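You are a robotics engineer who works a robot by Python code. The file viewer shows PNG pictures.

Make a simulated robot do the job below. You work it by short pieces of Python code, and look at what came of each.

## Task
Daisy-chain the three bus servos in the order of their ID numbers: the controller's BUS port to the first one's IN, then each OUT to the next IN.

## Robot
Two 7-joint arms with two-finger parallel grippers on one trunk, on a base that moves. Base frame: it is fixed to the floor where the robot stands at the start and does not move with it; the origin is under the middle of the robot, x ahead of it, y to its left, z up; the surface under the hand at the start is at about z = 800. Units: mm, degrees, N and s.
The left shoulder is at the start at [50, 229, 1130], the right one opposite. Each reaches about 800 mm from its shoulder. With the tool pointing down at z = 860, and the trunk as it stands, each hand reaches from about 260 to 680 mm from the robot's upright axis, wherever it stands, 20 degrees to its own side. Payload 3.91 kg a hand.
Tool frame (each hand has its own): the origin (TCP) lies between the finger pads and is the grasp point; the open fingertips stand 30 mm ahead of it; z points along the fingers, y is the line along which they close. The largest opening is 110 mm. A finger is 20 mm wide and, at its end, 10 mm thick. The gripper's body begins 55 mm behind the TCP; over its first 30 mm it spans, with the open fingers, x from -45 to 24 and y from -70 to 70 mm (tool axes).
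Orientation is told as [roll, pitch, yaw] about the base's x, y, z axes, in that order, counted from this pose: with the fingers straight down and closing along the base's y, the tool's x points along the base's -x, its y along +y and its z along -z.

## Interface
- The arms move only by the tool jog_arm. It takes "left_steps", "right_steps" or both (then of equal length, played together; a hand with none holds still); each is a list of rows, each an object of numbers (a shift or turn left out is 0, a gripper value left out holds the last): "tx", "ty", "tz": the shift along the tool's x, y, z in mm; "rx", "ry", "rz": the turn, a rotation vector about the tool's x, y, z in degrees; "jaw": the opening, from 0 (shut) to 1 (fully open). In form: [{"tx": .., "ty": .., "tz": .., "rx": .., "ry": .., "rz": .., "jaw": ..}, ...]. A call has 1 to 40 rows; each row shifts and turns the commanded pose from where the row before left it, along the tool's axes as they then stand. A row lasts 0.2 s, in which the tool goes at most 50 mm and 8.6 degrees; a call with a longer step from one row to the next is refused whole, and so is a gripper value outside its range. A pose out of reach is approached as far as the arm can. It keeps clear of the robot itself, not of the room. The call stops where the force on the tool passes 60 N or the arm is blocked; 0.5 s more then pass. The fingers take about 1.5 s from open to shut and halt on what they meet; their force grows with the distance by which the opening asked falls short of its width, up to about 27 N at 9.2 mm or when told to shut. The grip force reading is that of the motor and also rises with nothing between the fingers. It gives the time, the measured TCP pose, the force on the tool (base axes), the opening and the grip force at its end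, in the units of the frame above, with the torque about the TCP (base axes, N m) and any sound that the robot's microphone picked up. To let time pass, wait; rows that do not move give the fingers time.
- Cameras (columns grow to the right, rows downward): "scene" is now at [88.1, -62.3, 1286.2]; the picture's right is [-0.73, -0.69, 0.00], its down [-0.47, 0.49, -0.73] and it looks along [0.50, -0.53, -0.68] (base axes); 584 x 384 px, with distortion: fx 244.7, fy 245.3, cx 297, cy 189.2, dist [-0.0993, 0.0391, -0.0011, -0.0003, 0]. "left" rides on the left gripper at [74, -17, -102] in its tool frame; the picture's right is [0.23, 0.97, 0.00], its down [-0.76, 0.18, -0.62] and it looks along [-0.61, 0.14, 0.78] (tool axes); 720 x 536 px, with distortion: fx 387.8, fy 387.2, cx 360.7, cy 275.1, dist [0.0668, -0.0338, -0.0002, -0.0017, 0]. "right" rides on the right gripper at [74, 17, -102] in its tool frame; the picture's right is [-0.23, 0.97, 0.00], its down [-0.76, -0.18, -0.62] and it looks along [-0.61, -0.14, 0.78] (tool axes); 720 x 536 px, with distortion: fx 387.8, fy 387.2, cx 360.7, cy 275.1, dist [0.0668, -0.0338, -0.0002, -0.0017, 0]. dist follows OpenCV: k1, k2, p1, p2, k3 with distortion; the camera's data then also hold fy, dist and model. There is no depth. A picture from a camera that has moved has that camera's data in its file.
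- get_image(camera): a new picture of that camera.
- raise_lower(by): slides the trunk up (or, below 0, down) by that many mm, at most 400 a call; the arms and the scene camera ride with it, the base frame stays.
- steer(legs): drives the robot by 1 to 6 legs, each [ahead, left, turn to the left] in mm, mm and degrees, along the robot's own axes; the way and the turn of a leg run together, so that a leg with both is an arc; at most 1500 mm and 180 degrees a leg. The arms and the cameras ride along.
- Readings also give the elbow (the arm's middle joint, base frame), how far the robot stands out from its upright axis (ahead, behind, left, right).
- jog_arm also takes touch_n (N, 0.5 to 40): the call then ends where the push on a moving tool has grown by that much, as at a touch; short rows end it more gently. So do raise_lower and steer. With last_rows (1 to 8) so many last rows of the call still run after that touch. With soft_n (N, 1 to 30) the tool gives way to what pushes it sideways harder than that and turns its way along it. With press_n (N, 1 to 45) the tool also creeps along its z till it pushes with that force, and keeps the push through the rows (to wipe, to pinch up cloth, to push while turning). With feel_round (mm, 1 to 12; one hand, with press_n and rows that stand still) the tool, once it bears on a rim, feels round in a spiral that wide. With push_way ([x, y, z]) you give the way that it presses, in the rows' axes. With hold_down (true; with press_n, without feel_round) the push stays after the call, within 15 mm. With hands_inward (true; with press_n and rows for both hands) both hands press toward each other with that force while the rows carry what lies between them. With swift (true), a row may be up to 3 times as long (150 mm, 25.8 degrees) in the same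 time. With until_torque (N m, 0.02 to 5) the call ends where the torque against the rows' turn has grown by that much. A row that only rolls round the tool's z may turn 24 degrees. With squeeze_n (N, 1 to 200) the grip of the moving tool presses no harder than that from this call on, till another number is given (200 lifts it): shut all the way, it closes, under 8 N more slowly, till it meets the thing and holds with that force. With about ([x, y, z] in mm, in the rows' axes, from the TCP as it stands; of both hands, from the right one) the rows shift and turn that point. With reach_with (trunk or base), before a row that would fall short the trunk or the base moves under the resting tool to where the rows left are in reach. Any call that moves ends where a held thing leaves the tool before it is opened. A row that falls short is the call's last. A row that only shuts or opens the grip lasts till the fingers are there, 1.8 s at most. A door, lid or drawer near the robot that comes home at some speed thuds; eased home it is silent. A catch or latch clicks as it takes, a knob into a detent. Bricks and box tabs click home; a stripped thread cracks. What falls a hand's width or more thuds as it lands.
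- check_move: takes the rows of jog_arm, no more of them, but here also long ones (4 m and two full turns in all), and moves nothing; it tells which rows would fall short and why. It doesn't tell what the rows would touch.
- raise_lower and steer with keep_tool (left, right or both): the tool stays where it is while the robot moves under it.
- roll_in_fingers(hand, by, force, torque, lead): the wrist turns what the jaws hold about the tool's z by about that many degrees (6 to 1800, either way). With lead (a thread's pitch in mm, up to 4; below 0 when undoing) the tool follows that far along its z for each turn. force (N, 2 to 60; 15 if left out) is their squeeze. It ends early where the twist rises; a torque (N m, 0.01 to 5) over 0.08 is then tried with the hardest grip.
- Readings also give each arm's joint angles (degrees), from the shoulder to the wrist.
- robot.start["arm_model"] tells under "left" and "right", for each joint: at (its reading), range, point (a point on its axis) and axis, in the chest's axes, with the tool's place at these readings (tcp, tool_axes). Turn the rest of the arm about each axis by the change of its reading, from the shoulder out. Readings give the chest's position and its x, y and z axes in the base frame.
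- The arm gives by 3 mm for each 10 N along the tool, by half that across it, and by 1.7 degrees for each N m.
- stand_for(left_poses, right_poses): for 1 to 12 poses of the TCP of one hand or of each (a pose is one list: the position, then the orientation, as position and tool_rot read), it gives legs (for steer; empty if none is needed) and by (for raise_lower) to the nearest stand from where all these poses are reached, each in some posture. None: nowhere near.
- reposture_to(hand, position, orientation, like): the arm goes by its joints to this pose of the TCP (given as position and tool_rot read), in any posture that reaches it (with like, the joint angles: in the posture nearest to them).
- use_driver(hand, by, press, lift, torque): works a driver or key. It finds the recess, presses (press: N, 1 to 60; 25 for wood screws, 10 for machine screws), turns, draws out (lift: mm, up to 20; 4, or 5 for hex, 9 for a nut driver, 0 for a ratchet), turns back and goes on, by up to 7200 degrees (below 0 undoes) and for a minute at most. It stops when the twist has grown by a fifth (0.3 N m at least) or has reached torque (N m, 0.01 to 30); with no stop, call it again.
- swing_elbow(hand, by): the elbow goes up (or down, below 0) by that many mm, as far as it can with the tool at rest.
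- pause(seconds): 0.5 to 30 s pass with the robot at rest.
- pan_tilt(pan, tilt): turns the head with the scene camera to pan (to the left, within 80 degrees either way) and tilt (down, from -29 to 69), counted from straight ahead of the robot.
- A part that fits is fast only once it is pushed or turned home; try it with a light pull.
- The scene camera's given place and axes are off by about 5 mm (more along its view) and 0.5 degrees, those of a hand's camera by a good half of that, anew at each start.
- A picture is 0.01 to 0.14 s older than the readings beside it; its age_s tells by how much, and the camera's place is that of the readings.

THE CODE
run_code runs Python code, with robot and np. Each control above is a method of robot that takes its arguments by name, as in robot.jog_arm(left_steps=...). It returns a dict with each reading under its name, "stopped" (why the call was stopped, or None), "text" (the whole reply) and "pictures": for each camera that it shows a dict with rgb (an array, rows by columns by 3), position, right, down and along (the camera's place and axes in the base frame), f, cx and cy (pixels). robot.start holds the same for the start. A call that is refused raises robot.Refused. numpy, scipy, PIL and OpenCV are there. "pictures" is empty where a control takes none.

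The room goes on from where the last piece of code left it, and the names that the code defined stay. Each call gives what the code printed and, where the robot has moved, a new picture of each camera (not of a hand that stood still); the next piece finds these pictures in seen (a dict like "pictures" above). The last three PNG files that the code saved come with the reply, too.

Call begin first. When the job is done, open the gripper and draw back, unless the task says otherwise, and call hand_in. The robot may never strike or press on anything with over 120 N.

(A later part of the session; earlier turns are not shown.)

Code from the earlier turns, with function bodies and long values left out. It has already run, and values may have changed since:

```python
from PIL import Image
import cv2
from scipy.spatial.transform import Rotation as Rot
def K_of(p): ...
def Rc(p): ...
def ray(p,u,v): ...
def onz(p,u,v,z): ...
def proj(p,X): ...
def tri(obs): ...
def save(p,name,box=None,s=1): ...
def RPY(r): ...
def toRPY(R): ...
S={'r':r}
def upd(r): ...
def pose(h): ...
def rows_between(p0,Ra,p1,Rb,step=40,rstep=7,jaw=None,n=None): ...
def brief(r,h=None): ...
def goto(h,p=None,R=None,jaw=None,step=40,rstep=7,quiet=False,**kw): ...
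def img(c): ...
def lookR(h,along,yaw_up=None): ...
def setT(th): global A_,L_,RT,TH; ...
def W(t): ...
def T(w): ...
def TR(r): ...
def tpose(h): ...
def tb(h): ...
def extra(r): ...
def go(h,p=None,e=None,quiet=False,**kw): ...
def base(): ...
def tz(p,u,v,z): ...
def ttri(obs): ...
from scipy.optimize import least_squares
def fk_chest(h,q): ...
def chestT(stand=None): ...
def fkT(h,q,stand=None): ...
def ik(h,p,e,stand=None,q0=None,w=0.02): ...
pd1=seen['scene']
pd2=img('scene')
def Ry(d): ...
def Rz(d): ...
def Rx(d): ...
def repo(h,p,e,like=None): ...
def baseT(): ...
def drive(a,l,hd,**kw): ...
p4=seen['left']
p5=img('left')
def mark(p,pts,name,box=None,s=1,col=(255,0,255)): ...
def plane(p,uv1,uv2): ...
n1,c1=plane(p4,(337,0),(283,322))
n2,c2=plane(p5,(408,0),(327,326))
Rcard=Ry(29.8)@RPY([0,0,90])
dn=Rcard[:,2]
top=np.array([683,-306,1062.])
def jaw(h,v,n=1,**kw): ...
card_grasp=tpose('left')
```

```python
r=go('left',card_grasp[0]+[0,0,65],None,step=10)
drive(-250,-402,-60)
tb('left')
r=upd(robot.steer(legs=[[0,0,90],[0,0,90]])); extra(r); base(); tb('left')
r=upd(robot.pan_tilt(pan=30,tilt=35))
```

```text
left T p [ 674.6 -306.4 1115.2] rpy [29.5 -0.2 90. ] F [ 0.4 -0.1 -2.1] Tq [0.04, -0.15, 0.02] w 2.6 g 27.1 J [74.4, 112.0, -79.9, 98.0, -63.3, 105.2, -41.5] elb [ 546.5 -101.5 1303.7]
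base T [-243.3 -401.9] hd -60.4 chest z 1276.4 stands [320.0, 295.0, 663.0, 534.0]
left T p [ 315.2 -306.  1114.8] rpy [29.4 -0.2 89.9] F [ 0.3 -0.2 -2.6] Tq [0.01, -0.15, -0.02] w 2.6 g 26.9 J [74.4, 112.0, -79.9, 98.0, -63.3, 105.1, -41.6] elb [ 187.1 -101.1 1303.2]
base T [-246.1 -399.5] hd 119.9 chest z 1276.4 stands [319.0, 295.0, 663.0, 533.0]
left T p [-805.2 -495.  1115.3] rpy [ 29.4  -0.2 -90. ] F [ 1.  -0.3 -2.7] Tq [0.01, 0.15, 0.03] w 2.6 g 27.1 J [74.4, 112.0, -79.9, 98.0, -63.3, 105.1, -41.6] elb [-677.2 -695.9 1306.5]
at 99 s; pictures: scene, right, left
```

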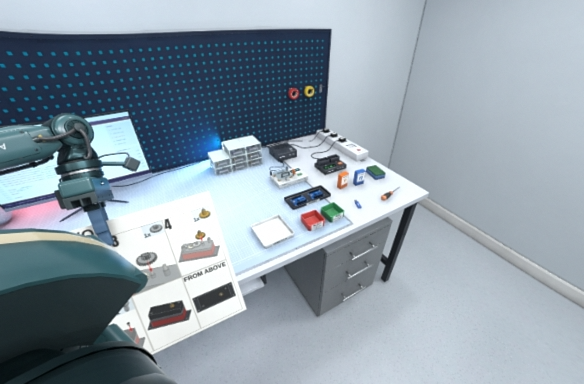

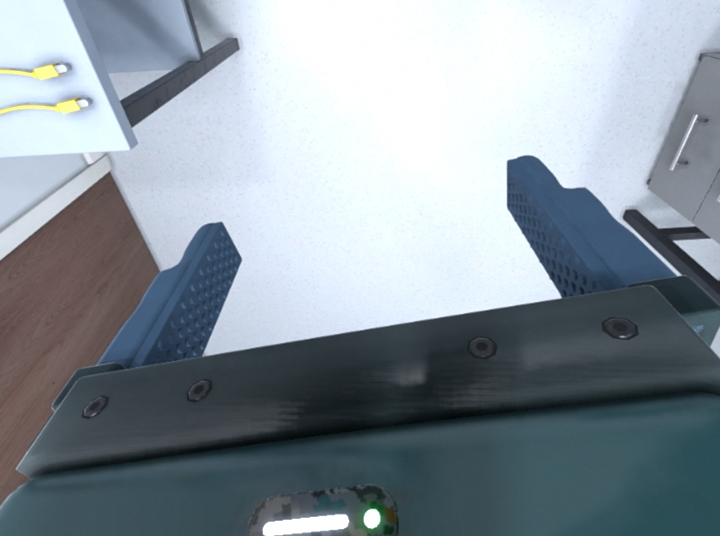

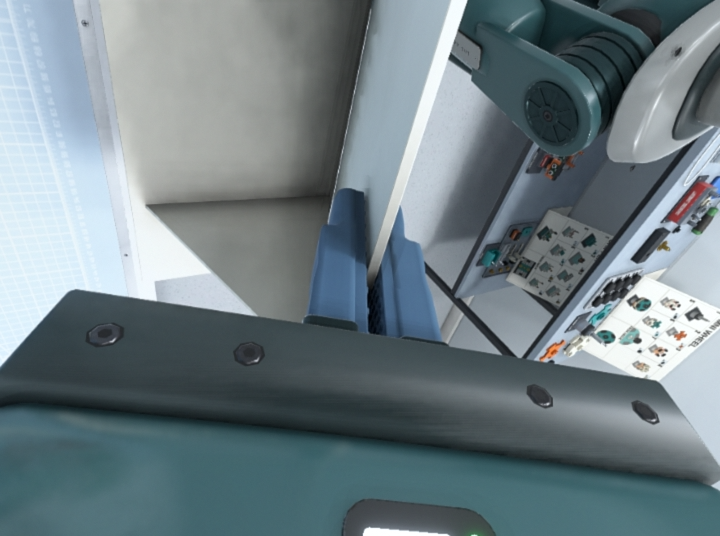

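```python
pd3=seen['scene']
print(ttri([(pd3,251,227),(pd1,474,283),(pd2,341.5,222.5)]),ttri([(pd3,265,248),(pd1,475,308),(pd2,345,242.5)]),ttri([(pd3,429,194),(pd2,555,256.5)]))
print('pink',tz(pd2,236,207,765),'yel',tz(pd2,275,214,765),'blue dev',tz(pd2,131,214,760),tz(pd2,120,228,750),'strip',tz(pd2,250,251,750))
drive(-470,-680,120); tb('left')
```

```text
(array([-1029.6,  -134.7,   778.1]), [1.96, 3.52, 2.78]) (array([-909.7, -134.8,  770.6]), [6.88, 5.73, 1.29]) (array([-817.4,  690.6,  767. ]), [1.21, 1.21])
pink [-1173.5  -639.3   765. ] yel [-1115.7  -438.    765. ] blue dev [-1110.7 -1160.4   760. ] [-1013.  -1159.3   750. ] strip [-881.8 -521.   750. ]
base T [-467.4 -680.7] hd 119.8 chest z 1277.7 stands [319.0, 295.0, 664.0, 533.0]
left T p [-1030.4  -772.   1114.8] rpy [ 29.5  -0.1 -90.3] F [ 0.2  0.3 -3.2] Tq [0.03, 0.12, -0.01] w 2.6 g 27.6 J [74.4, 112.0, -79.9, 98.0, -63.3, 105.1, -41.6] elb [-906.2 -973.  1305.9]
at 103 s; pictures: scene, right, left
```

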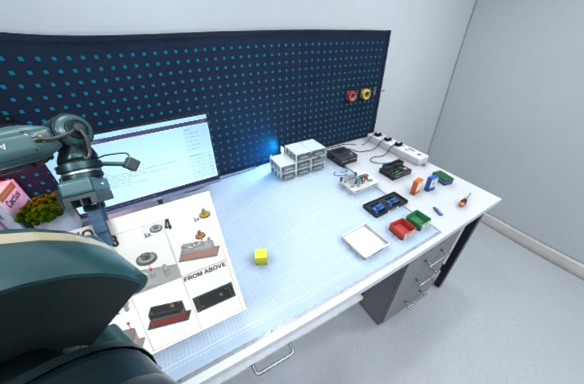

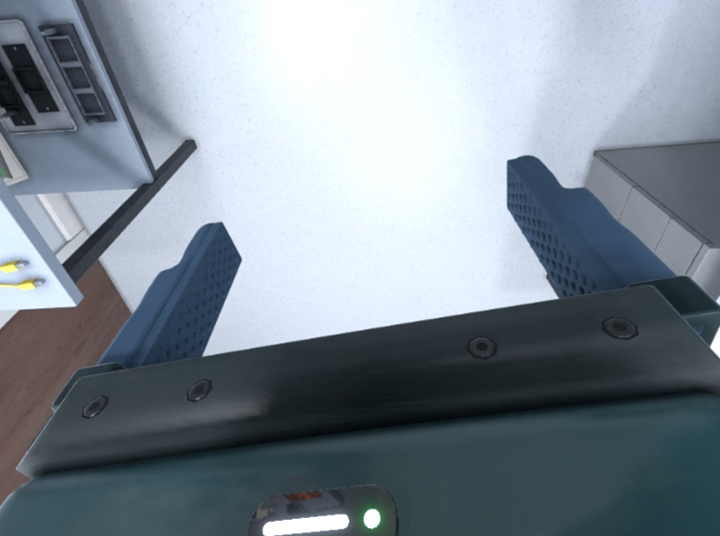

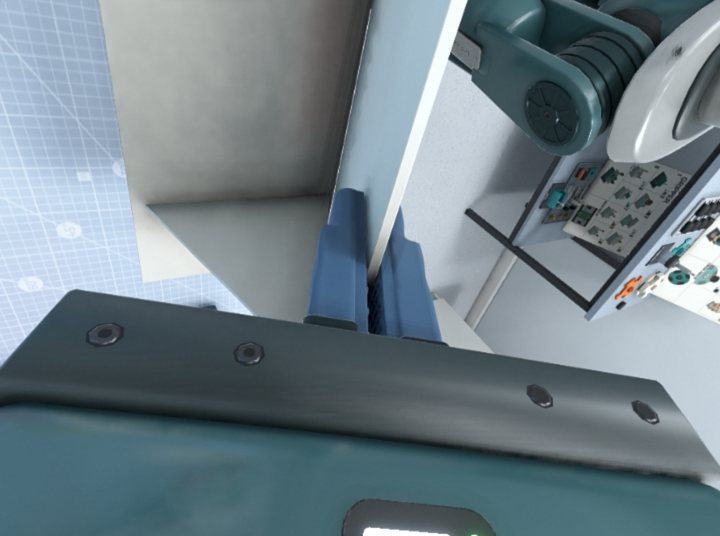

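```python
p_,e_=tpose('left')
r=go('left',p_+[0,0,-60],None,step=15,touch_n=5)
r=go('left',p_+[0,0,-125],None,step=2,touch_n=3)
r=upd(robot.pause(seconds=0.6)); tb('left')
```

```text
left T p [-1030.6  -773.   1054.6] rpy [ 29.5  -0.1 -90.3] F [-0.1 -0.7 -3.4] Tq [0.02, 0.15, -0.01] w 2.6 g 26.6 J [71.1, 110.1, -88.4, 97.1, -64.6, 94.3, -45.7] elb [-913.4 -965.4 1307.1]
left T p [-1031.9  -773.2   999. ] rpy [ 29.8   0.  -90.2] F [ 0.   0.5 -2.3] Tq [-0.04, 0.03, 0.03] w 2.6 g 26.7 J [67.8, 106.1, -95.4, 93.7, -64.0, 84.9, -49.7] elb [-926.9 -956.6 1297. ]
STOPPED stopped in row 30 (left hand): the force on the tool changed by as much as was asked; the commanded pose now lies on the row's line, as far along as the tool got
  | stopped in row 30 (left hand): the force on the tool changed by as much as was asked; the commanded pose now lies on the row's line, as far along as the tool got
left T p [-1031.9  -773.2   999.1] rpy [ 29.8   0.  -90.2] F [-0.4  0.3 -1.9] Tq [0.03, 0.1, -0.02] w 2.6 g 26.8 J [67.8, 106.1, -95.4, 93.7, -64.0, 84.9, -49.7] elb [-926.9 -956.6 1297. ]
at 113 s; pictures: scene, left
```

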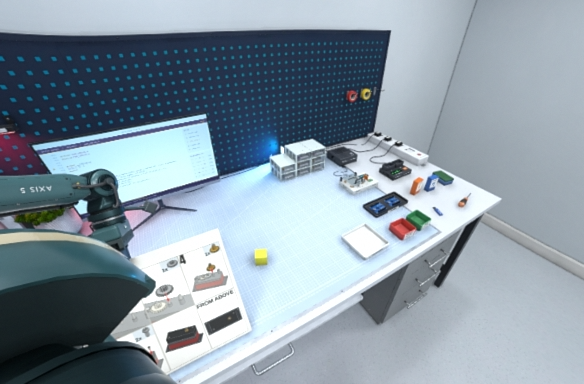

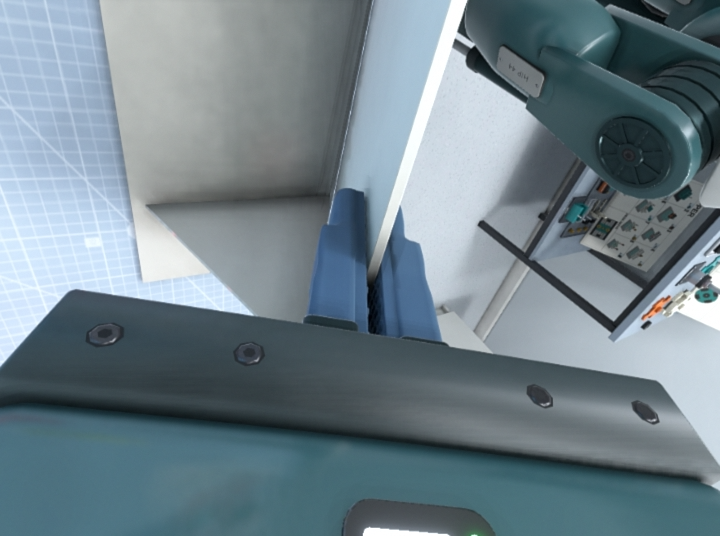

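```python
p_,e_=tpose('left')
r=go('left',p_+[0,0,-1],None,step=1)
park=tpose('left'); park_stand=baseT(); park_q=S['r']['left_joint angles']
r=jaw('left',0.3)
r=upd(robot.jog_arm(left_steps=[dict(tz=-15)]*6)); tb('left'); extra(r)
p_,e_=tpose('left')
r=go('left',p_+[30,0,90],[0,0,-90])
print(park,park_stand)
```

```text
left T p [-1032.1  -773.3   999. ] rpy [ 29.8   0.  -90.2] F [-1.5 -1.1 -0.7] Tq [0.02, -0.02, 0.01] w 2.6 g 27.2 J [67.8, 106.1, -95.4, 93.6, -64.0, 84.9, -49.8] elb [-926.9 -956.6 1297. ]
left T p [-1032.1  -773.2   999.1] rpy [ 29.6  -0.4 -90.2] F [-0.1  0.2 -0.2] Tq [0.03, 0.01, 0.0] w 32.9 g 0.0 J [67.7, 106.1, -95.4, 93.9, -64.4, 84.7, -49.3] elb [-926.9 -956.6 1297. ]
left T p [-1075.   -772.1  1077.1] rpy [ 29.6  -0.4 -90.2] F [-0.5  0.5 -0.4] Tq [0.0, -0.01, -0.01] w 32.9 g 0.0 J [69.6, 104.6, -82.0, 85.1, -65.1, 101.7, -49.5] elb [-932.2 -944.4 1300. ]
left T p [-1044.4  -772.4  1167.7] rpy [ -0.2   0.3 -89.7] F [ 0.8 -0.  -0.2] Tq [-0.02, -0.02, -0.03] w 32.9 g 0.0 J [76.2, 122.2, -67.2, 115.4, -78.6, 96.4, -34.1] elb [ -859.1 -1010.8  1317.4]
(array([-1032.1,  -773.3,   999. ]), array([ 29.8,   0. , -90.2])) (np.float64(-467.44543821187125), np.float64(-680.8258311013997), np.float64(119.80000000000001))
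at 117 s; pictures: scene, left
```

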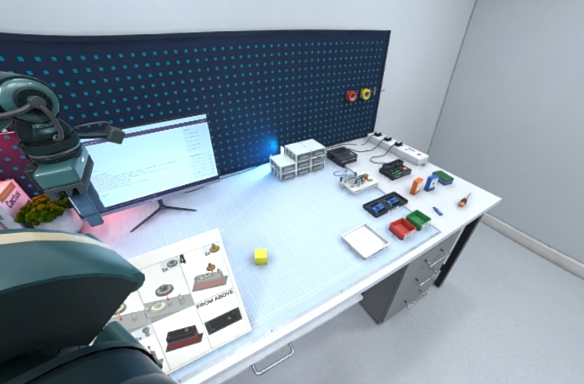

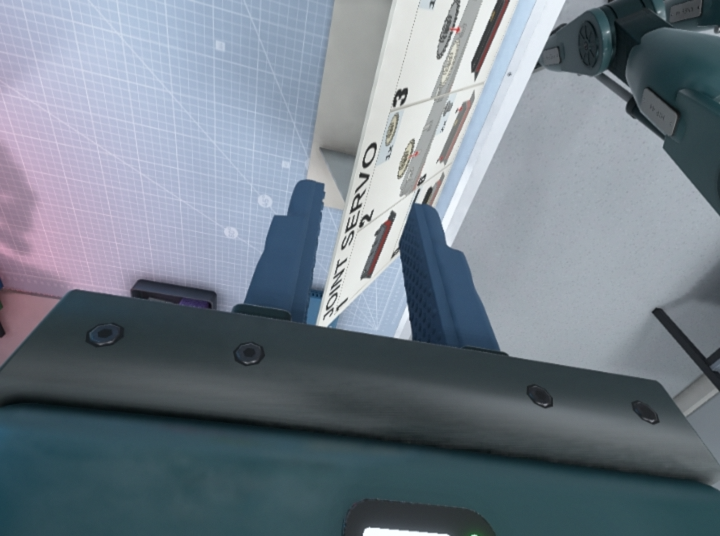

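```python
drive(-150,-300,0,order='move_first')
q,e=ik('left',[230,-80,1180],[0,0,0],None,[110,50,-90,100,-70,100,-120]);print(q,e)
repo('left',[230,-80,1180],[0,0,0],q)
q,e=ik('right',[230,-520,1180],[0,0,0],None,[110,50,-90,100,-70,100,-120]);print(q,e)
repo('right',[230,-520,1180],[0,0,0],q)
drive(118,-280,0)
r=upd(robot.pan_tilt(pan=0,tilt=35))
save(img('scene'),'a.png',(180,150,440,330),4.5)
```

```text
base T [-149.  -296.1] hd -0.6 chest z 1276.2 stands [300.0, 295.0, 606.0, 533.0]
[ 107.7   57.2  -92.1  119.4  -75.3   96.4 -116.6] 0.003858945764290317
left T p [ 229.9  -80.5 1178.1] rpy [ 0.  -0.1  0.1] F [-0.1 -0.   0.4] Tq [-0.02, 0.02, 0.05] w 32.9 g 0.0 J [103.5, 57.0, -87.4, 119.4, -76.8, 98.4, -116.1] elb [  81.4  179.2 1318.4]
[ 107.4   56.   -92.2  118.4  -75.5   96.1 -117.5] 0.0036537891828165485
right T p [ 230.  -520.1 1178.5] rpy [0.3 0.1 0. ] F [-1.   0.5  0.2] Tq [0.0, -0.01, 0.04] w 110.0 g 0.1 J [104.1, 56.0, -88.0, 118.4, -76.3, 98.1, -116.9] elb [  80.3 -776.2 1319.5]
base T [ 117.9 -280.6] hd -0.1 chest z 1275.1 stands [428.0, 295.0, 538.0, 535.0]
at 136 s; pictures: scene, right, left, a.png
```

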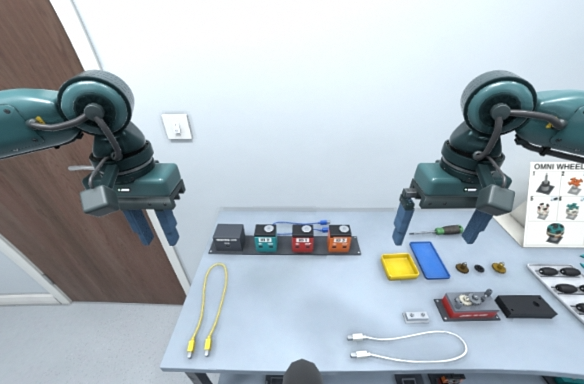

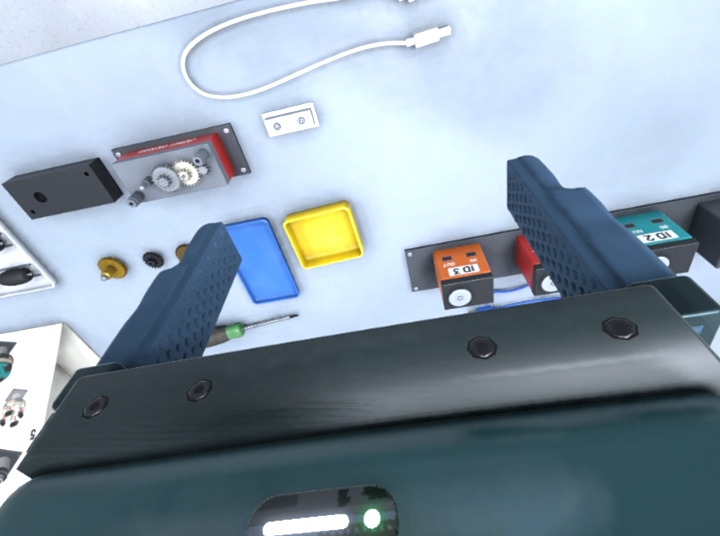

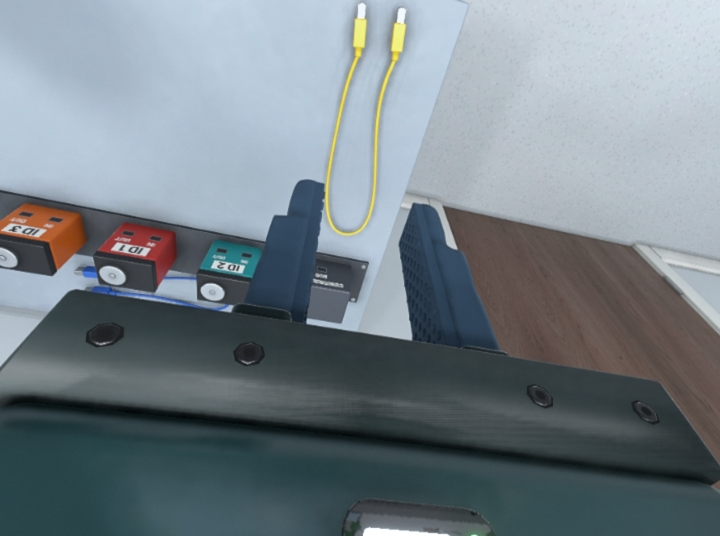

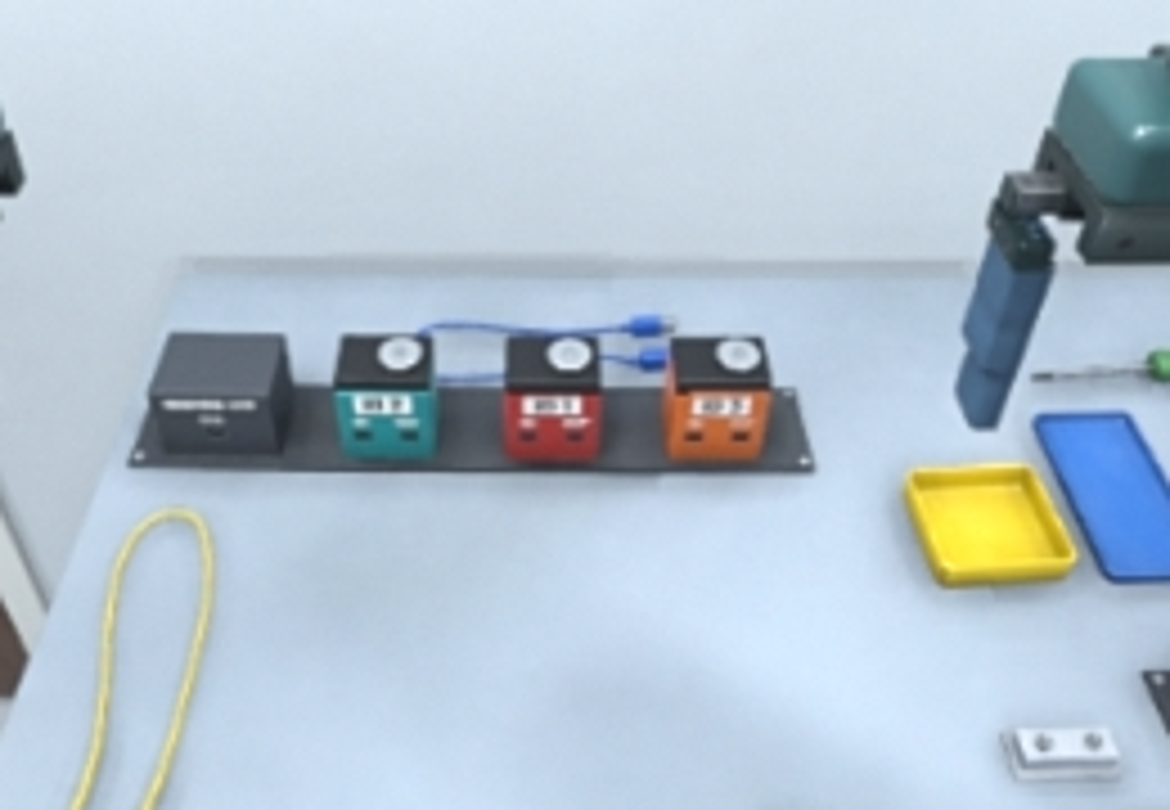

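```python
ps5=seen['scene']; pl5=seen['left']; pr5=seen['right']
r=upd(robot.raise_lower(by=-150)); extra(r); base()
r=go('left',[690,-110,900],[0,-25,0],jaw=1.0)
v1=img('left'); save(v1,'a.png',(120,0,600,300),2.5)
```

```text
base T [ 116.1 -283.8] hd -0.1 chest z 1123.9 stands [429.0, 295.0, 538.0, 535.0]
left T p [ 689.1 -111.2  897.9] rpy [  0.1 -25.    0.1] F [ 0.9  0.7 -0.1] Tq [-0.01, -0.01, -0.01] w 110.0 g 0.0 J [89.0, 37.5, -98.0, 92.6, -113.2, 68.3, -118.9] elb [ 421.7  118.9 1117. ]
at 141 s; pictures: scene, right, left, a.png
```

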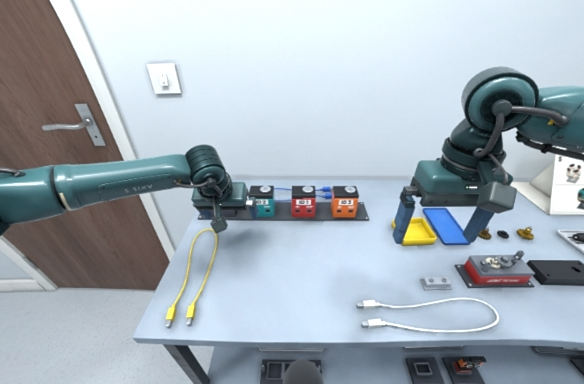

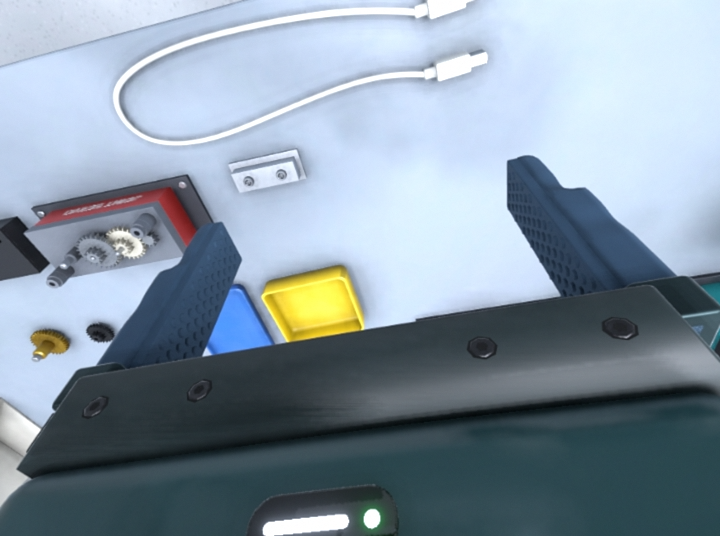

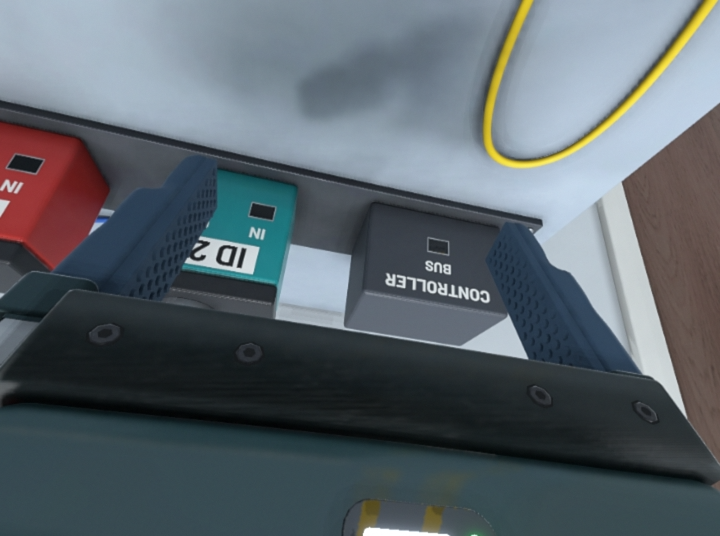

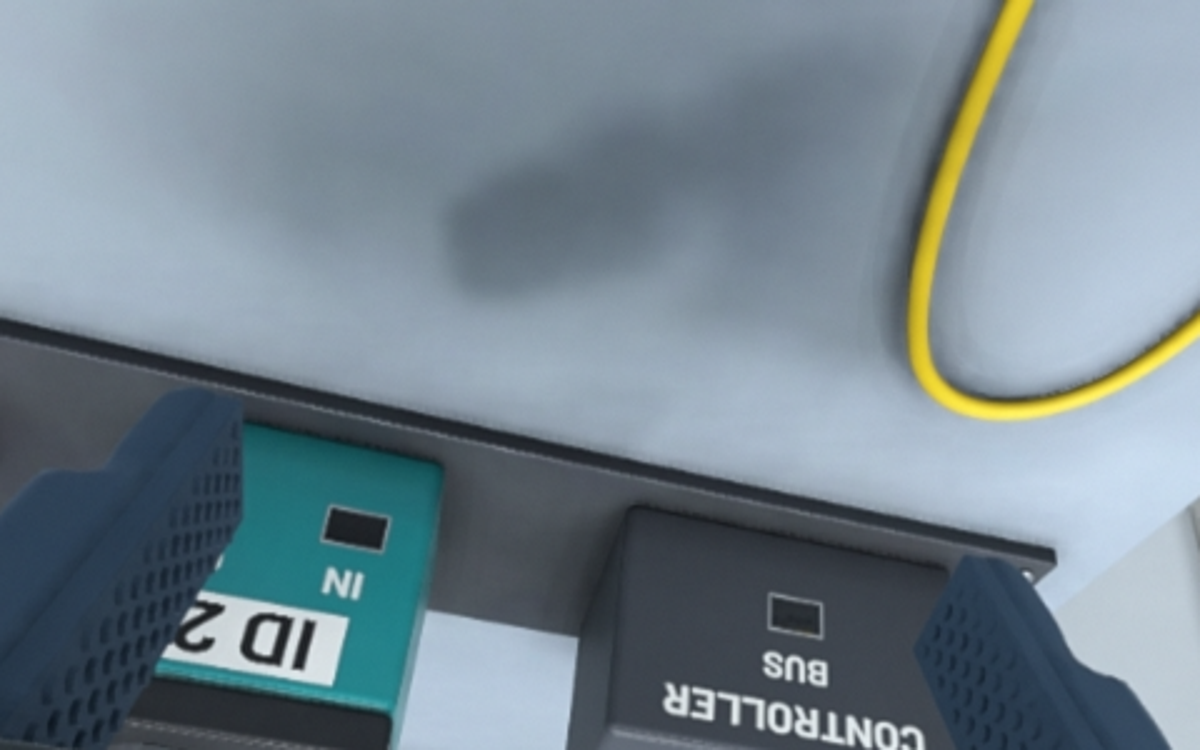

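```python
V=[]
def snap(h):
    p=dict(img(h)); p['tp']=tpose(h)[0]; p['tR']=RT.T@pose(h)[1]; p['h']=h; V.append(p); return p
def ortho(p,o,ex,ey,w,h,s):
    # o: T-point of top-left; ex,ey unit dirs; w,h mm; s px/mm
    xs,ys=np.meshgrid((np.arange(int(w*s))+.5)/s,(np.arange(int(h*s))+.5)/s)
    X=np.array(o,float)+xs[...,None]*np.array(ex,float)+ys[...,None]*np.array(ey,float)
    uv=proj(p,X.reshape(-1,3)@RT.T).reshape(xs.shape+(2,)).astype(np.float32)
    return cv2.remap(p['rgb'],uv[...,0],uv[...,1],cv2.INTER_CUBIC)
def face(p,l0,w=100,a=778,z1=885,h=85,s=6): return ortho(p,[a,l0+w/2,z1],[0,-1,0],[0,0,-1],w,h,s)
r=go('right',[430,-560,1030],[0,0,0],quiet=True)
ims=[]
for l in (-50,-170,-290,-410):
    r=go('left',[725,l,872],[0,-25,0])
    p=snap('left'); ims.append(face(p,l))
Image.fromarray(np.vstack([np.hstack(ims[:2]),np.hstack(ims[2:])])).save('a.png')
```

```text
left T p [727.3 -50.8 871.6] rpy [ -0.  -24.9   0.1] F [-0.4 -0.1 -0.5] Tq [-0.02, 0.02, 0.03] w 110.0 g 0.0 J [85.8, 40.3, -97.9, 81.9, -110.5, 61.4, -131.4] elb [ 411.7  134.7 1100.8]
left T p [ 724.1 -168.8  873.1] rpy [  0.2 -24.9   0.2] F [ 0.1 -0.3  0.7] Tq [-0.01, -0.0, -0.02] w 110.0 g 0.0 J [85.7, 24.7, -97.6, 78.3, -114.0, 66.6, -119.3] elb [ 455.4   62.8 1098.8]
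left T p [ 722.9 -288.8  873. ] rpy [  0.  -24.9  -0.2] F [-0.3  0.4 -0.2] Tq [0.01, -0.01, 0.0] w 110.0 g 0.0 J [85.0, 5.3, -97.1, 64.2, -114.0, 69.3, -115.0] elb [ 474.3  -43.9 1092.1]
left T p [ 723.2 -410.7  872.2] rpy [ -0.3 -25.2  -0.2] F [-0.4 -0.1  0.4] Tq [0.01, 0.01, 0.02] w 110.0 g 0.1 J [82.5, -22.1, -96.0, 29.1, -111.6, 67.2, -123.1] elb [ 442.1 -190.5 1084.8]
at 146 s; pictures: scene, right, left, a.png
```

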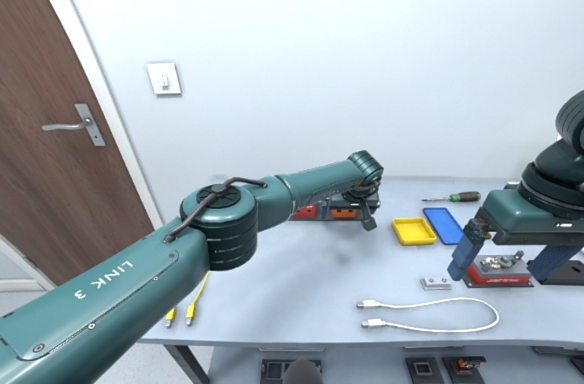

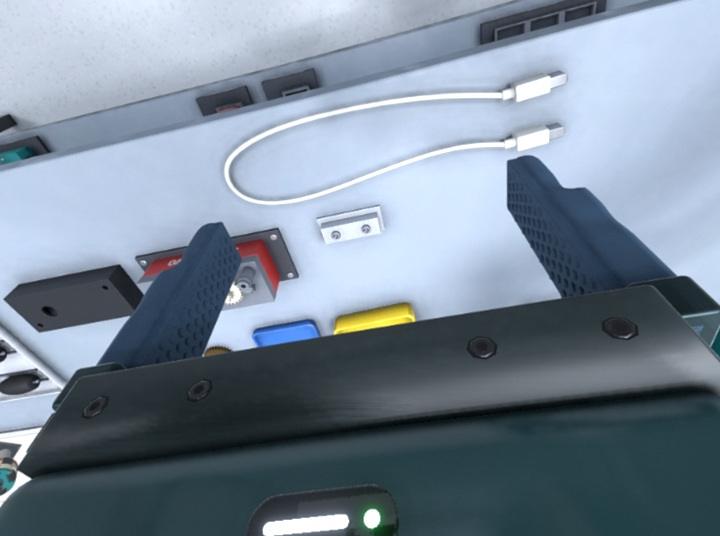

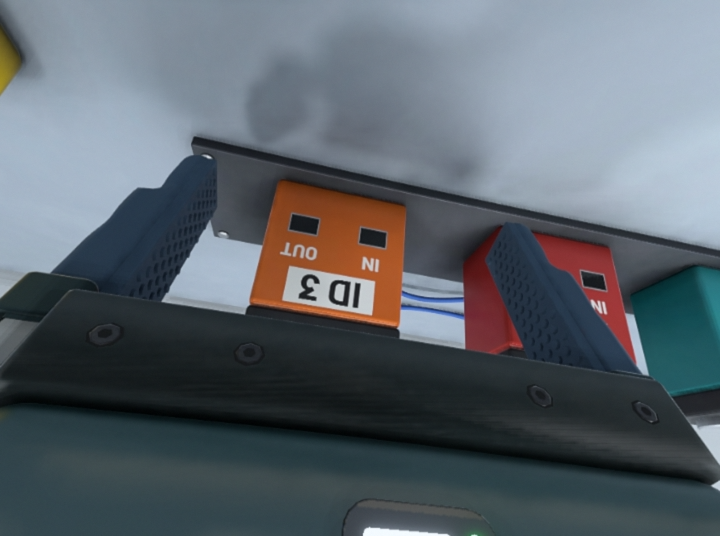

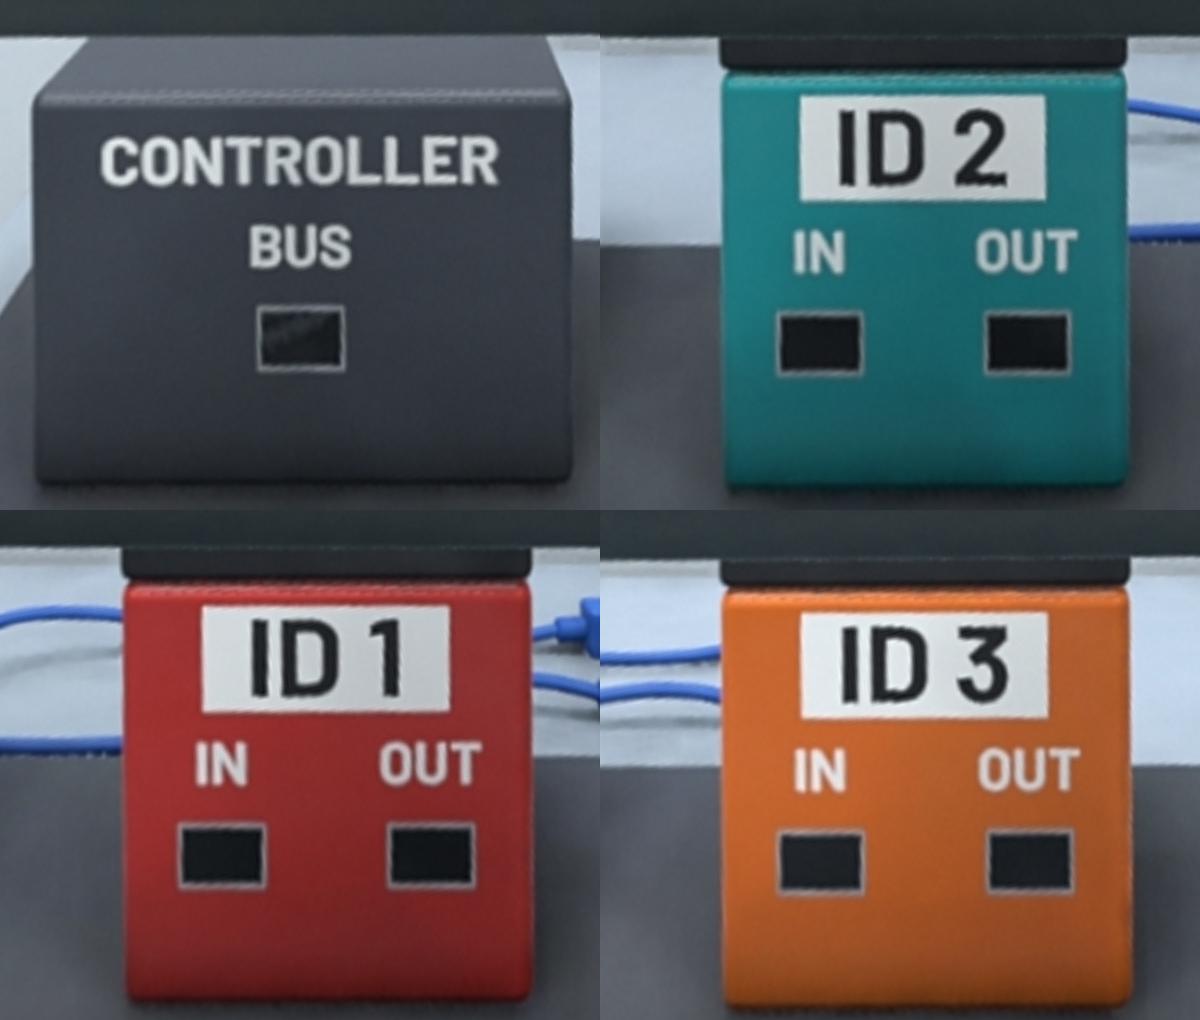

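```python
PORT={'BUS':[778,-50,828.5],'2IN':[778,-156.7,828],'2OUT':[778,-191.3,828],'1IN':[778,-277,827.5],'1OUT':[778,-311.8,827.5],'3IN':[778,-396.8,826.5],'3OUT':[778,-431.6,826.5]}
PORT={k:np.array(v,float) for k,v in PORT.items()}
for P_,e_ in [([720,-330,900],[0,-10,25]),([700,-250,890],[15,-35,10]),([700,-200,885],[-15,-20,35]),([690,-150,930],[0,0,0]),([700,-120,870],[0,-45,0]),([720,-110,885],[0,-20,-20]),([730,-230,880],[10,-20,-20])]:
    r=go('left',P_,e_,quiet=True); r=upd(robot.pause(seconds=0.5)); p=snap('left'); print(tpose('left'))
r=go('left',[520,0,1000],[0,0,0])
for P_,e_ in [([650,-480,960],[0,-10,0]),([720,-410,885],[0,-25,0]),([720,-290,875],[0,-25,0]),([720,-175,875],[0,-25,0]),([720,-250,900],[0,-10,-25]),([700,-330,890],[-15,-35,-10]),([700,-360,885],[15,-20,-35]),([690,-360,930],[0,0,0]),([700,-340,870],[0,-45,0]),([720,-370,885],[0,-20,20]),([730,-300,880],[-10,-20,20])]:
    r=go('right',P_,e_,quiet=True); r=upd(robot.pause(seconds=0.5)); p=snap('right'); print(tpose('right'))
r=go('right',[520,-520,1000],[0,0,0])
```

```text
(array([ 721.2, -329.5,  900.4]), array([-0.1, -9.9, 25. ]))
(array([ 701.6, -249.8,  889.4]), array([ 14.9, -35. ,  10.1]))
(array([ 699.5, -198.9,  886.1]), array([-15.2, -20.2,  35. ]))
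(array([ 689.7, -152.3,  928.7]), array([-0.2,  0.5, -0. ]))
(array([ 700.7, -119.1,  869. ]), array([  0.8, -45.2,  -0.4]))
(array([ 719.5, -109.9,  887.6]), array([ -0.4, -20.2, -19.9]))
(array([ 729.6, -229.4,  879.1]), array([ 10.2, -20.1, -20.1]))
left T p [ 519.9   -1.  1000.8] rpy [-0.1  0.1 -0.3] F [-0.   0.3  0.5] Tq [-0.02, -0.02, 0.0] w 110.0 g 0.1 J [104.8, 64.1, -95.2, 114.5, -80.6, 94.7, -129.8] elb [ 314.4  212.7 1163.9]
(array([ 649. , -480.4,  959.9]), array([ -0.1, -10.1,   0.1]))
(array([ 719.5, -411. ,  886.3]), array([ -0.2, -24.9,   0.1]))
(array([ 721. , -288.9,  875.3]), array([  0.3, -24.9,  -0.3]))
(array([ 719.7, -177.1,  874.2]), array([ -0.2, -25.1,   0.4]))
(array([ 717.5, -248.9,  901.4]), array([ -0.1,  -9.9, -25.1]))
(array([ 701.7, -328.7,  888.6]), array([-14.8, -35.3, -10.3]))
(array([ 700.2, -360.3,  884.6]), array([ 14.8, -19.9, -35. ]))
(array([ 688.8, -360.6,  930.3]), array([ 0.3, -0.1,  0. ]))
(array([ 700.8, -339.8,  869.5]), array([ -0.5, -44.9,   0.4]))
(array([ 719.2, -371.5,  885.9]), array([  0.4, -20.1,  20.1]))
(array([ 730.6, -297.9,  880.7]), array([-10.5, -19.8,  20.1]))
right T p [ 518.  -521.9  998.9] rpy [ 0.3 -0.3  0.1] F [0.4 0.5 0.5] Tq [0.02, 0.01, -0.01] w 110.0 g 0.2 J [103.4, 58.3, -93.4, 115.8, -80.2, 93.7, -122.4] elb [ 340.5 -763.9 1164. ]
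at 187 s; pictures: scene, right, left
```

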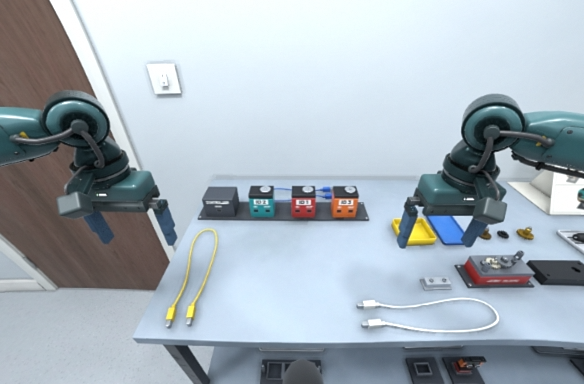

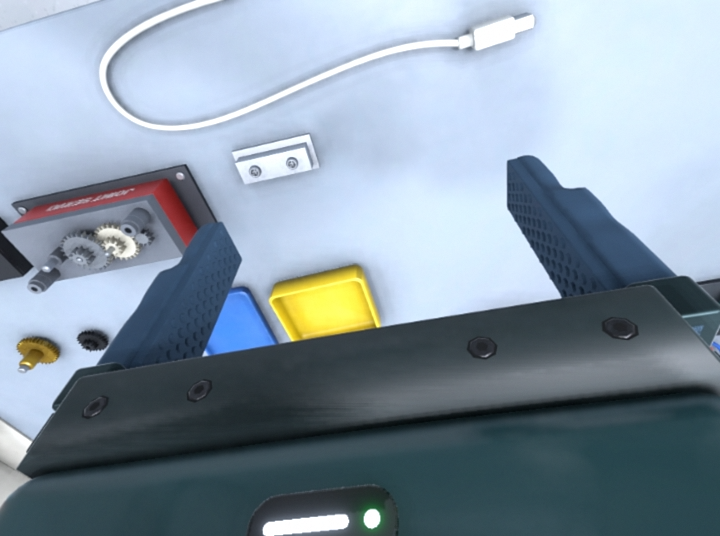

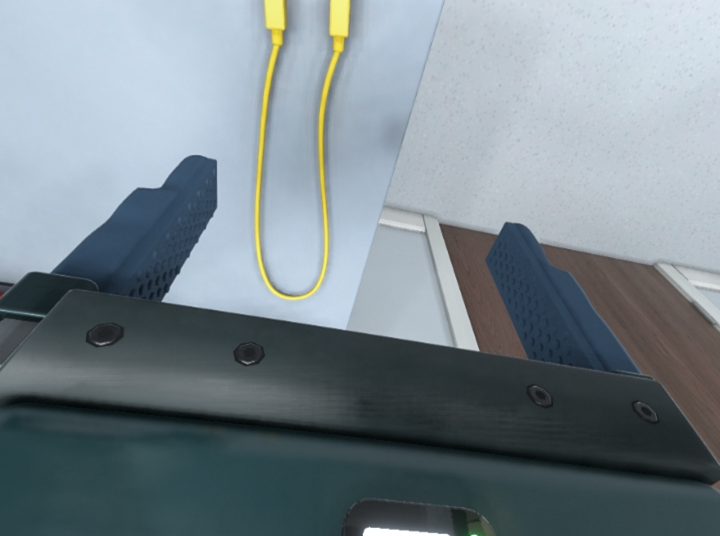

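```python
def port_tmpl(s=8,w=14.1,h=10.5):
    W_,H_=int(20*s),int(16*s)
    xs,ys=np.meshgrid((np.arange(W_)+.5)/s-10,(np.arange(H_)+.5)/s-8)
    d=np.maximum(abs(xs)-w/2,abs(ys)-h/2)
    t=np.where(d<-0.4,0.,np.where(d<0.4,1.,0.35)).astype(np.float32)
    return cv2.GaussianBlur(t,(0,0),s*0.3)
def det_port(p,C,s=8,rng=7):
    uv=proj(p,W(C))
    if ((W(C)-p['position'])@p['along'])<30 or not(15<uv[0]<705 and 15<uv[1]<340): return None
    w,h=20+2*rng,16+2*rng
    o=ortho(p,C+[0,w/2,h/2],[0,-1,0],[0,0,-1],w,h,s).astype(np.float32)
    g=o.min(2)*0.6+o.mean(2)*0.4
    m=cv2.matchTemplate(g,port_tmpl(s),cv2.TM_CCOEFF_NORMED)
    y,x=np.unravel_index(m.argmax(),m.shape)
    if min(x,y)<1 or x>=m.shape[1]-1 or y>=m.shape[0]-1: return None
    dx=.5*(m[y,x-1]-m[y,x+1])/(m[y,x-1]-2*m[y,x]+m[y,x+1]);dy=.5*(m[y-1,x]-m[y+1,x])/(m[y-1,x]-2*m[y,x]+m[y+1,x])
    X=C+[0,-((x+dx)/s-rng),-((y+dy)/s-rng)]
    return proj(p,W(X)),float(m.max()),X
OBS=[]
for i,p in enumerate(V):
    line=[]
    for k,C in PORT.items():
        d=det_port(p,C)
        if d and d[1]>0.78: OBS.append((i,k,d[0])); line.append(f"{k} {d[1]:.2f} {(d[2]-C)[1:]}")
    print(i,p['h'],line)
```

```text
0 left ['BUS 0.84 [-0.2  0.1]', '2IN 0.88 [-3.9  1. ]']
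1 left ['2IN 0.89 [ 0.  -0.3]', '2OUT 0.88 [ 0.  -0.2]', '1IN 0.88 [-1.9  0.6]']
2 left ['2IN 0.88 [ 2.2 -0.7]', '1IN 0.91 [-0.  -0.1]', '1OUT 0.92 [-0.1 -0.1]', '3IN 0.93 [-3.5  1. ]']
3 left ['1IN 0.90 [ 2.8 -1.5]', '3IN 0.92 [ 0.  -0.3]', '3OUT 0.93 [-0.1 -0.1]']
4 left ['2IN 0.84 [ 5.4 -4.4]', '2OUT 0.86 [ 5.2 -4.5]', '1IN 0.88 [ 2.2 -4.2]', '1OUT 0.89 [ 2.  -4.3]', '3IN 0.92 [-2.  -3.6]', '3OUT 0.94 [-2.5 -3.5]']
5 left ['2IN 0.87 [2.3 0.1]', '2OUT 0.88 [2.4 0.2]', '1OUT 0.89 [0.5 0.9]']
6 left ['2IN 0.88 [ 0.1 -1.7]', '2OUT 0.89 [-0.  -1.7]', '1IN 0.91 [-2.3 -1.2]', '1OUT 0.92 [-2.3 -1.2]']
7 left ['2IN 0.87 [-1.2 -4.2]', '2OUT 0.87 [-1.5 -4.1]', '1OUT 0.83 [-4.4 -3.4]']
8 left ['BUS 0.80 [1.1 1. ]', '2IN 0.90 [-2.1  1.7]']
9 left ['2IN 0.89 [-4.2 -0.5]', '2OUT 0.86 [-4.3 -0.6]', '1OUT 0.90 [-6.3  0.5]']
10 left ['2IN 0.84 [-1.6 -0.7]', '2OUT 0.84 [-1.4 -0.6]', '1IN 0.87 [-2.9  0.1]']
11 right ['1IN 0.83 [ 0.  -1.1]', '1OUT 0.83 [ 0.2 -1.2]', '3IN 0.86 [-1.9 -0.5]', '3OUT 0.87 [-1.6 -0.5]']
12 right ['1IN 0.89 [-0.7 -0.1]', '3IN 0.90 [-2.7  0.9]', '3OUT 0.91 [-2.4  1. ]']
13 right ['2IN 0.88 [-2.   0.9]', '1IN 0.87 [-2.6  1.4]', '1OUT 0.86 [-2.1  1.3]', '3OUT 0.90 [-3.4  2.4]']
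14 right ['2IN 0.86 [-3.1 -0. ]', '2OUT 0.86 [-2.8 -0. ]', '1OUT 0.86 [-3.6  0.4]']
15 right ['2IN 0.86 [-3.4 -1.4]', '1IN 0.86 [-5.3 -1.1]', '1OUT 0.83 [-5.3 -1.2]']
16 right ['1OUT 0.88 [-4.   0.6]', '3IN 0.89 [-6.1  1.5]', '3OUT 0.87 [-5.6  1.5]']
17 right ['1IN 0.87 [-3.8  0. ]', '1OUT 0.86 [-3.4  0.1]', '3IN 0.90 [-5.6  1.2]', '3OUT 0.88 [-5.2  1.3]']
18 right ['2OUT 0.83 [ 1.7 -3.7]', '1IN 0.88 [-0.3 -3.5]', '1OUT 0.86 [-0.3 -3.7]', '3IN 0.87 [-3.3 -3. ]', '3OUT 0.86 [-3.3 -3. ]']
19 right ['2OUT 0.85 [-2.7  3.5]', '1IN 0.86 [-3.1  4.2]', '1OUT 0.85 [-2.3  4.3]', '3IN 0.88 [-3.4  5.4]']
20 right ['2IN 0.89 [ 1.4 -0.5]', '1IN 0.84 [ 0.2 -0.2]', '1OUT 0.88 [ 0.5 -0.2]', '3IN 0.90 [-1.8  0.6]']
21 right ['1IN 0.89 [-2.9 -1.1]', '1OUT 0.86 [-2.8 -1.1]', '3IN 0.91 [-5.3 -0.1]', '3OUT 0.92 [-5.1  0. ]']
at 187 s; pictures: none, as the robot has not moved
```

```python
keys=list(PORT)
def corr(p,c):
    q=dict(p);R=Rc(p);q['position']=np.array(p['position'])+R@c[:3];R2=R@Rot.from_rotvec(np.radians(c[3:])).as_matrix()
    q['right'],q['down'],q['along']=R2.T;return q
def resid(x,detail=False):
    cs={'left':x[:6],'right':x[6:12]};P_=x[12:].reshape(-1,3);out=[]
    cams=[corr(p,cs[p['h']]) for p in V]
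    for i,k,uv in OBS:
        X=W(P_[keys.index(k)]);q=cams[i];z=(X-q['position'])@q['along']
        out.append((proj(q,X)-uv)*z/388)
    if detail: return np.array(out)
    return np.r_[np.ravel(out)/0.3,x[:3]/3,x[3:6]/.35,x[6:9]/3,x[9:12]/.35]
x0=np.r_[np.zeros(12),np.ravel([PORT[k] for k in keys])]
sol=least_squares(resid,x0,loss='soft_l1')
np.set_printoptions(precision=2)
print(sol.x[:6],sol.x[6:12]);print(dict(zip(keys,sol.x[12:].reshape(-1,3))))
d=resid(sol.x,True);print('rms',d.std(0))
for i in range(len(V)): print(i,V[i]['h'],[d[j].round(1).tolist() for j,o in enumerate(OBS) if o[0]==i])
```

```text
[-2.27  0.45 -2.49 -0.14  0.09  0.31] [-0.46  1.28 -3.67  0.16 -0.13  0.04]
{'BUS': array([773.62, -52.17, 832.29]), '2IN': array([ 773.35, -160.37,  832.07]), '2OUT': array([ 773.2 , -194.39,  831.98]), '1IN': array([ 772.77, -280.19,  831.97]), '1OUT': array([ 772.74, -314.15,  831.77]), '3IN': array([ 772.02, -399.96,  831.84]), '3OUT': array([ 772.23, -433.97,  831.52])}
rms [0.57 0.5 ]
0 left [[0.4, -0.2], [0.6, -0.2]]
1 left [[-1.1, -0.2], [-1.3, -0.3], [-1.6, -0.3]]
2 left [[-0.8, -0.4], [-0.5, -0.2], [-0.4, -0.2], [-0.3, -0.1]]
3 left [[-0.3, 0.4], [-0.4, 0.3], [-0.6, 0.2]]
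4 left [[1.1, -0.2], [0.9, -0.2], [0.9, 0.0], [0.6, -0.0], [0.3, -0.1], [0.0, -0.1]]
5 left [[-0.1, 0.2], [-0.2, 0.1], [-0.3, 0.2]]
6 left [[0.4, 0.0], [0.3, -0.0], [0.1, 0.0], [-0.1, -0.1]]
7 left [[-0.2, 0.0], [-0.3, -0.0], [-0.2, 0.1]]
8 left [[-0.4, 0.2], [-0.0, 0.4]]
9 left [[0.6, 0.2], [0.6, 0.2], [0.8, -0.1]]
10 left [[1.2, 0.1], [0.9, 0.1], [0.4, 0.1]]
11 right [[-0.1, -0.0], [0.0, -0.1], [0.4, -0.3], [0.3, -0.4]]
12 right [[-0.2, 0.6], [-0.1, 0.1], [-0.1, -0.0]]
13 right [[-0.1, -0.2], [-0.3, -0.4], [-0.4, -0.5], [-0.5, -0.9]]
14 right [[0.0, 0.7], [-0.1, 0.6], [-0.0, 0.5]]
15 right [[-0.5, -0.1], [-0.3, -0.4], [-0.1, -0.4]]
16 right [[0.1, 0.9], [-0.0, 0.9], [0.1, 0.8]]
17 right [[0.7, -0.2], [0.5, -0.2], [0.2, -0.3], [0.1, -0.5]]
18 right [[-1.0, 0.6], [-0.8, 0.5], [-0.7, 0.5], [-0.6, 0.2], [-0.5, 0.2]]
19 right [[0.8, -1.3], [0.5, -1.4], [0.2, -1.6], [-0.3, -1.6]]
20 right [[0.2, 0.2], [0.1, 0.1], [-0.1, -0.2], [-0.0, -0.3]]
21 right [[0.9, 1.0], [0.9, 0.9], [1.0, 0.6], [1.2, 0.5]]
at 187 s; pictures: none, as the robot has not moved
```

```python
CAL={'left':sol.x[:6].copy(),'right':sol.x[6:12].copy()}
PORT=dict(zip(keys,sol.x[12:].reshape(-1,3).copy()))
Vcal=list(V)
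def snap(h):
    p=corr(img(h),CAL[h]); p['tp']=tpose(h)[0]; p['tR']=RT.T@pose(h)[1]; p['h']=h; return p
def top_view(p,c,w=100,h=100,z=805,s=6): return ortho(p,[c[0]+h/2,c[1]+w/2,z],[0,-1,0],[-1,0,0],w,h,s)
r=go('left',[460,-30,880],[0,5,0]); y1=snap('left')
r=go('right',[480,-450,880],[0,5,0]); w1=snap('right')
Image.fromarray(np.hstack([top_view(y1,[480,-35]),top_view(w1,[480,-460])])).save('a.png')
```

```text
left T p [461.99 -28.39 880.3 ] rpy [0.2 4.7 0.4] F [ 0.41  0.05 -1.4 ] Tq [-0.0, 0.01, -0.01] w 110.0 g 0.0 J [91.8, 64.9, -103.7, 125.0, -92.3, 82.1, -119.7] elb [ 316.15  218.46 1127.6 ]
right T p [ 480.96 -451.42  879.1 ] rpy [-0.1  5.1  0. ] F [0.3  0.33 0.2 ] Tq [0.01, -0.04, 0.02] w 110.0 g 0.1 J [91.6, 47.2, -102.5, 119.7, -89.8, 81.3, -108.0] elb [ 391.43 -726.92 1125.2 ]
at 191 s; pictures: scene, right, left, a.png
```

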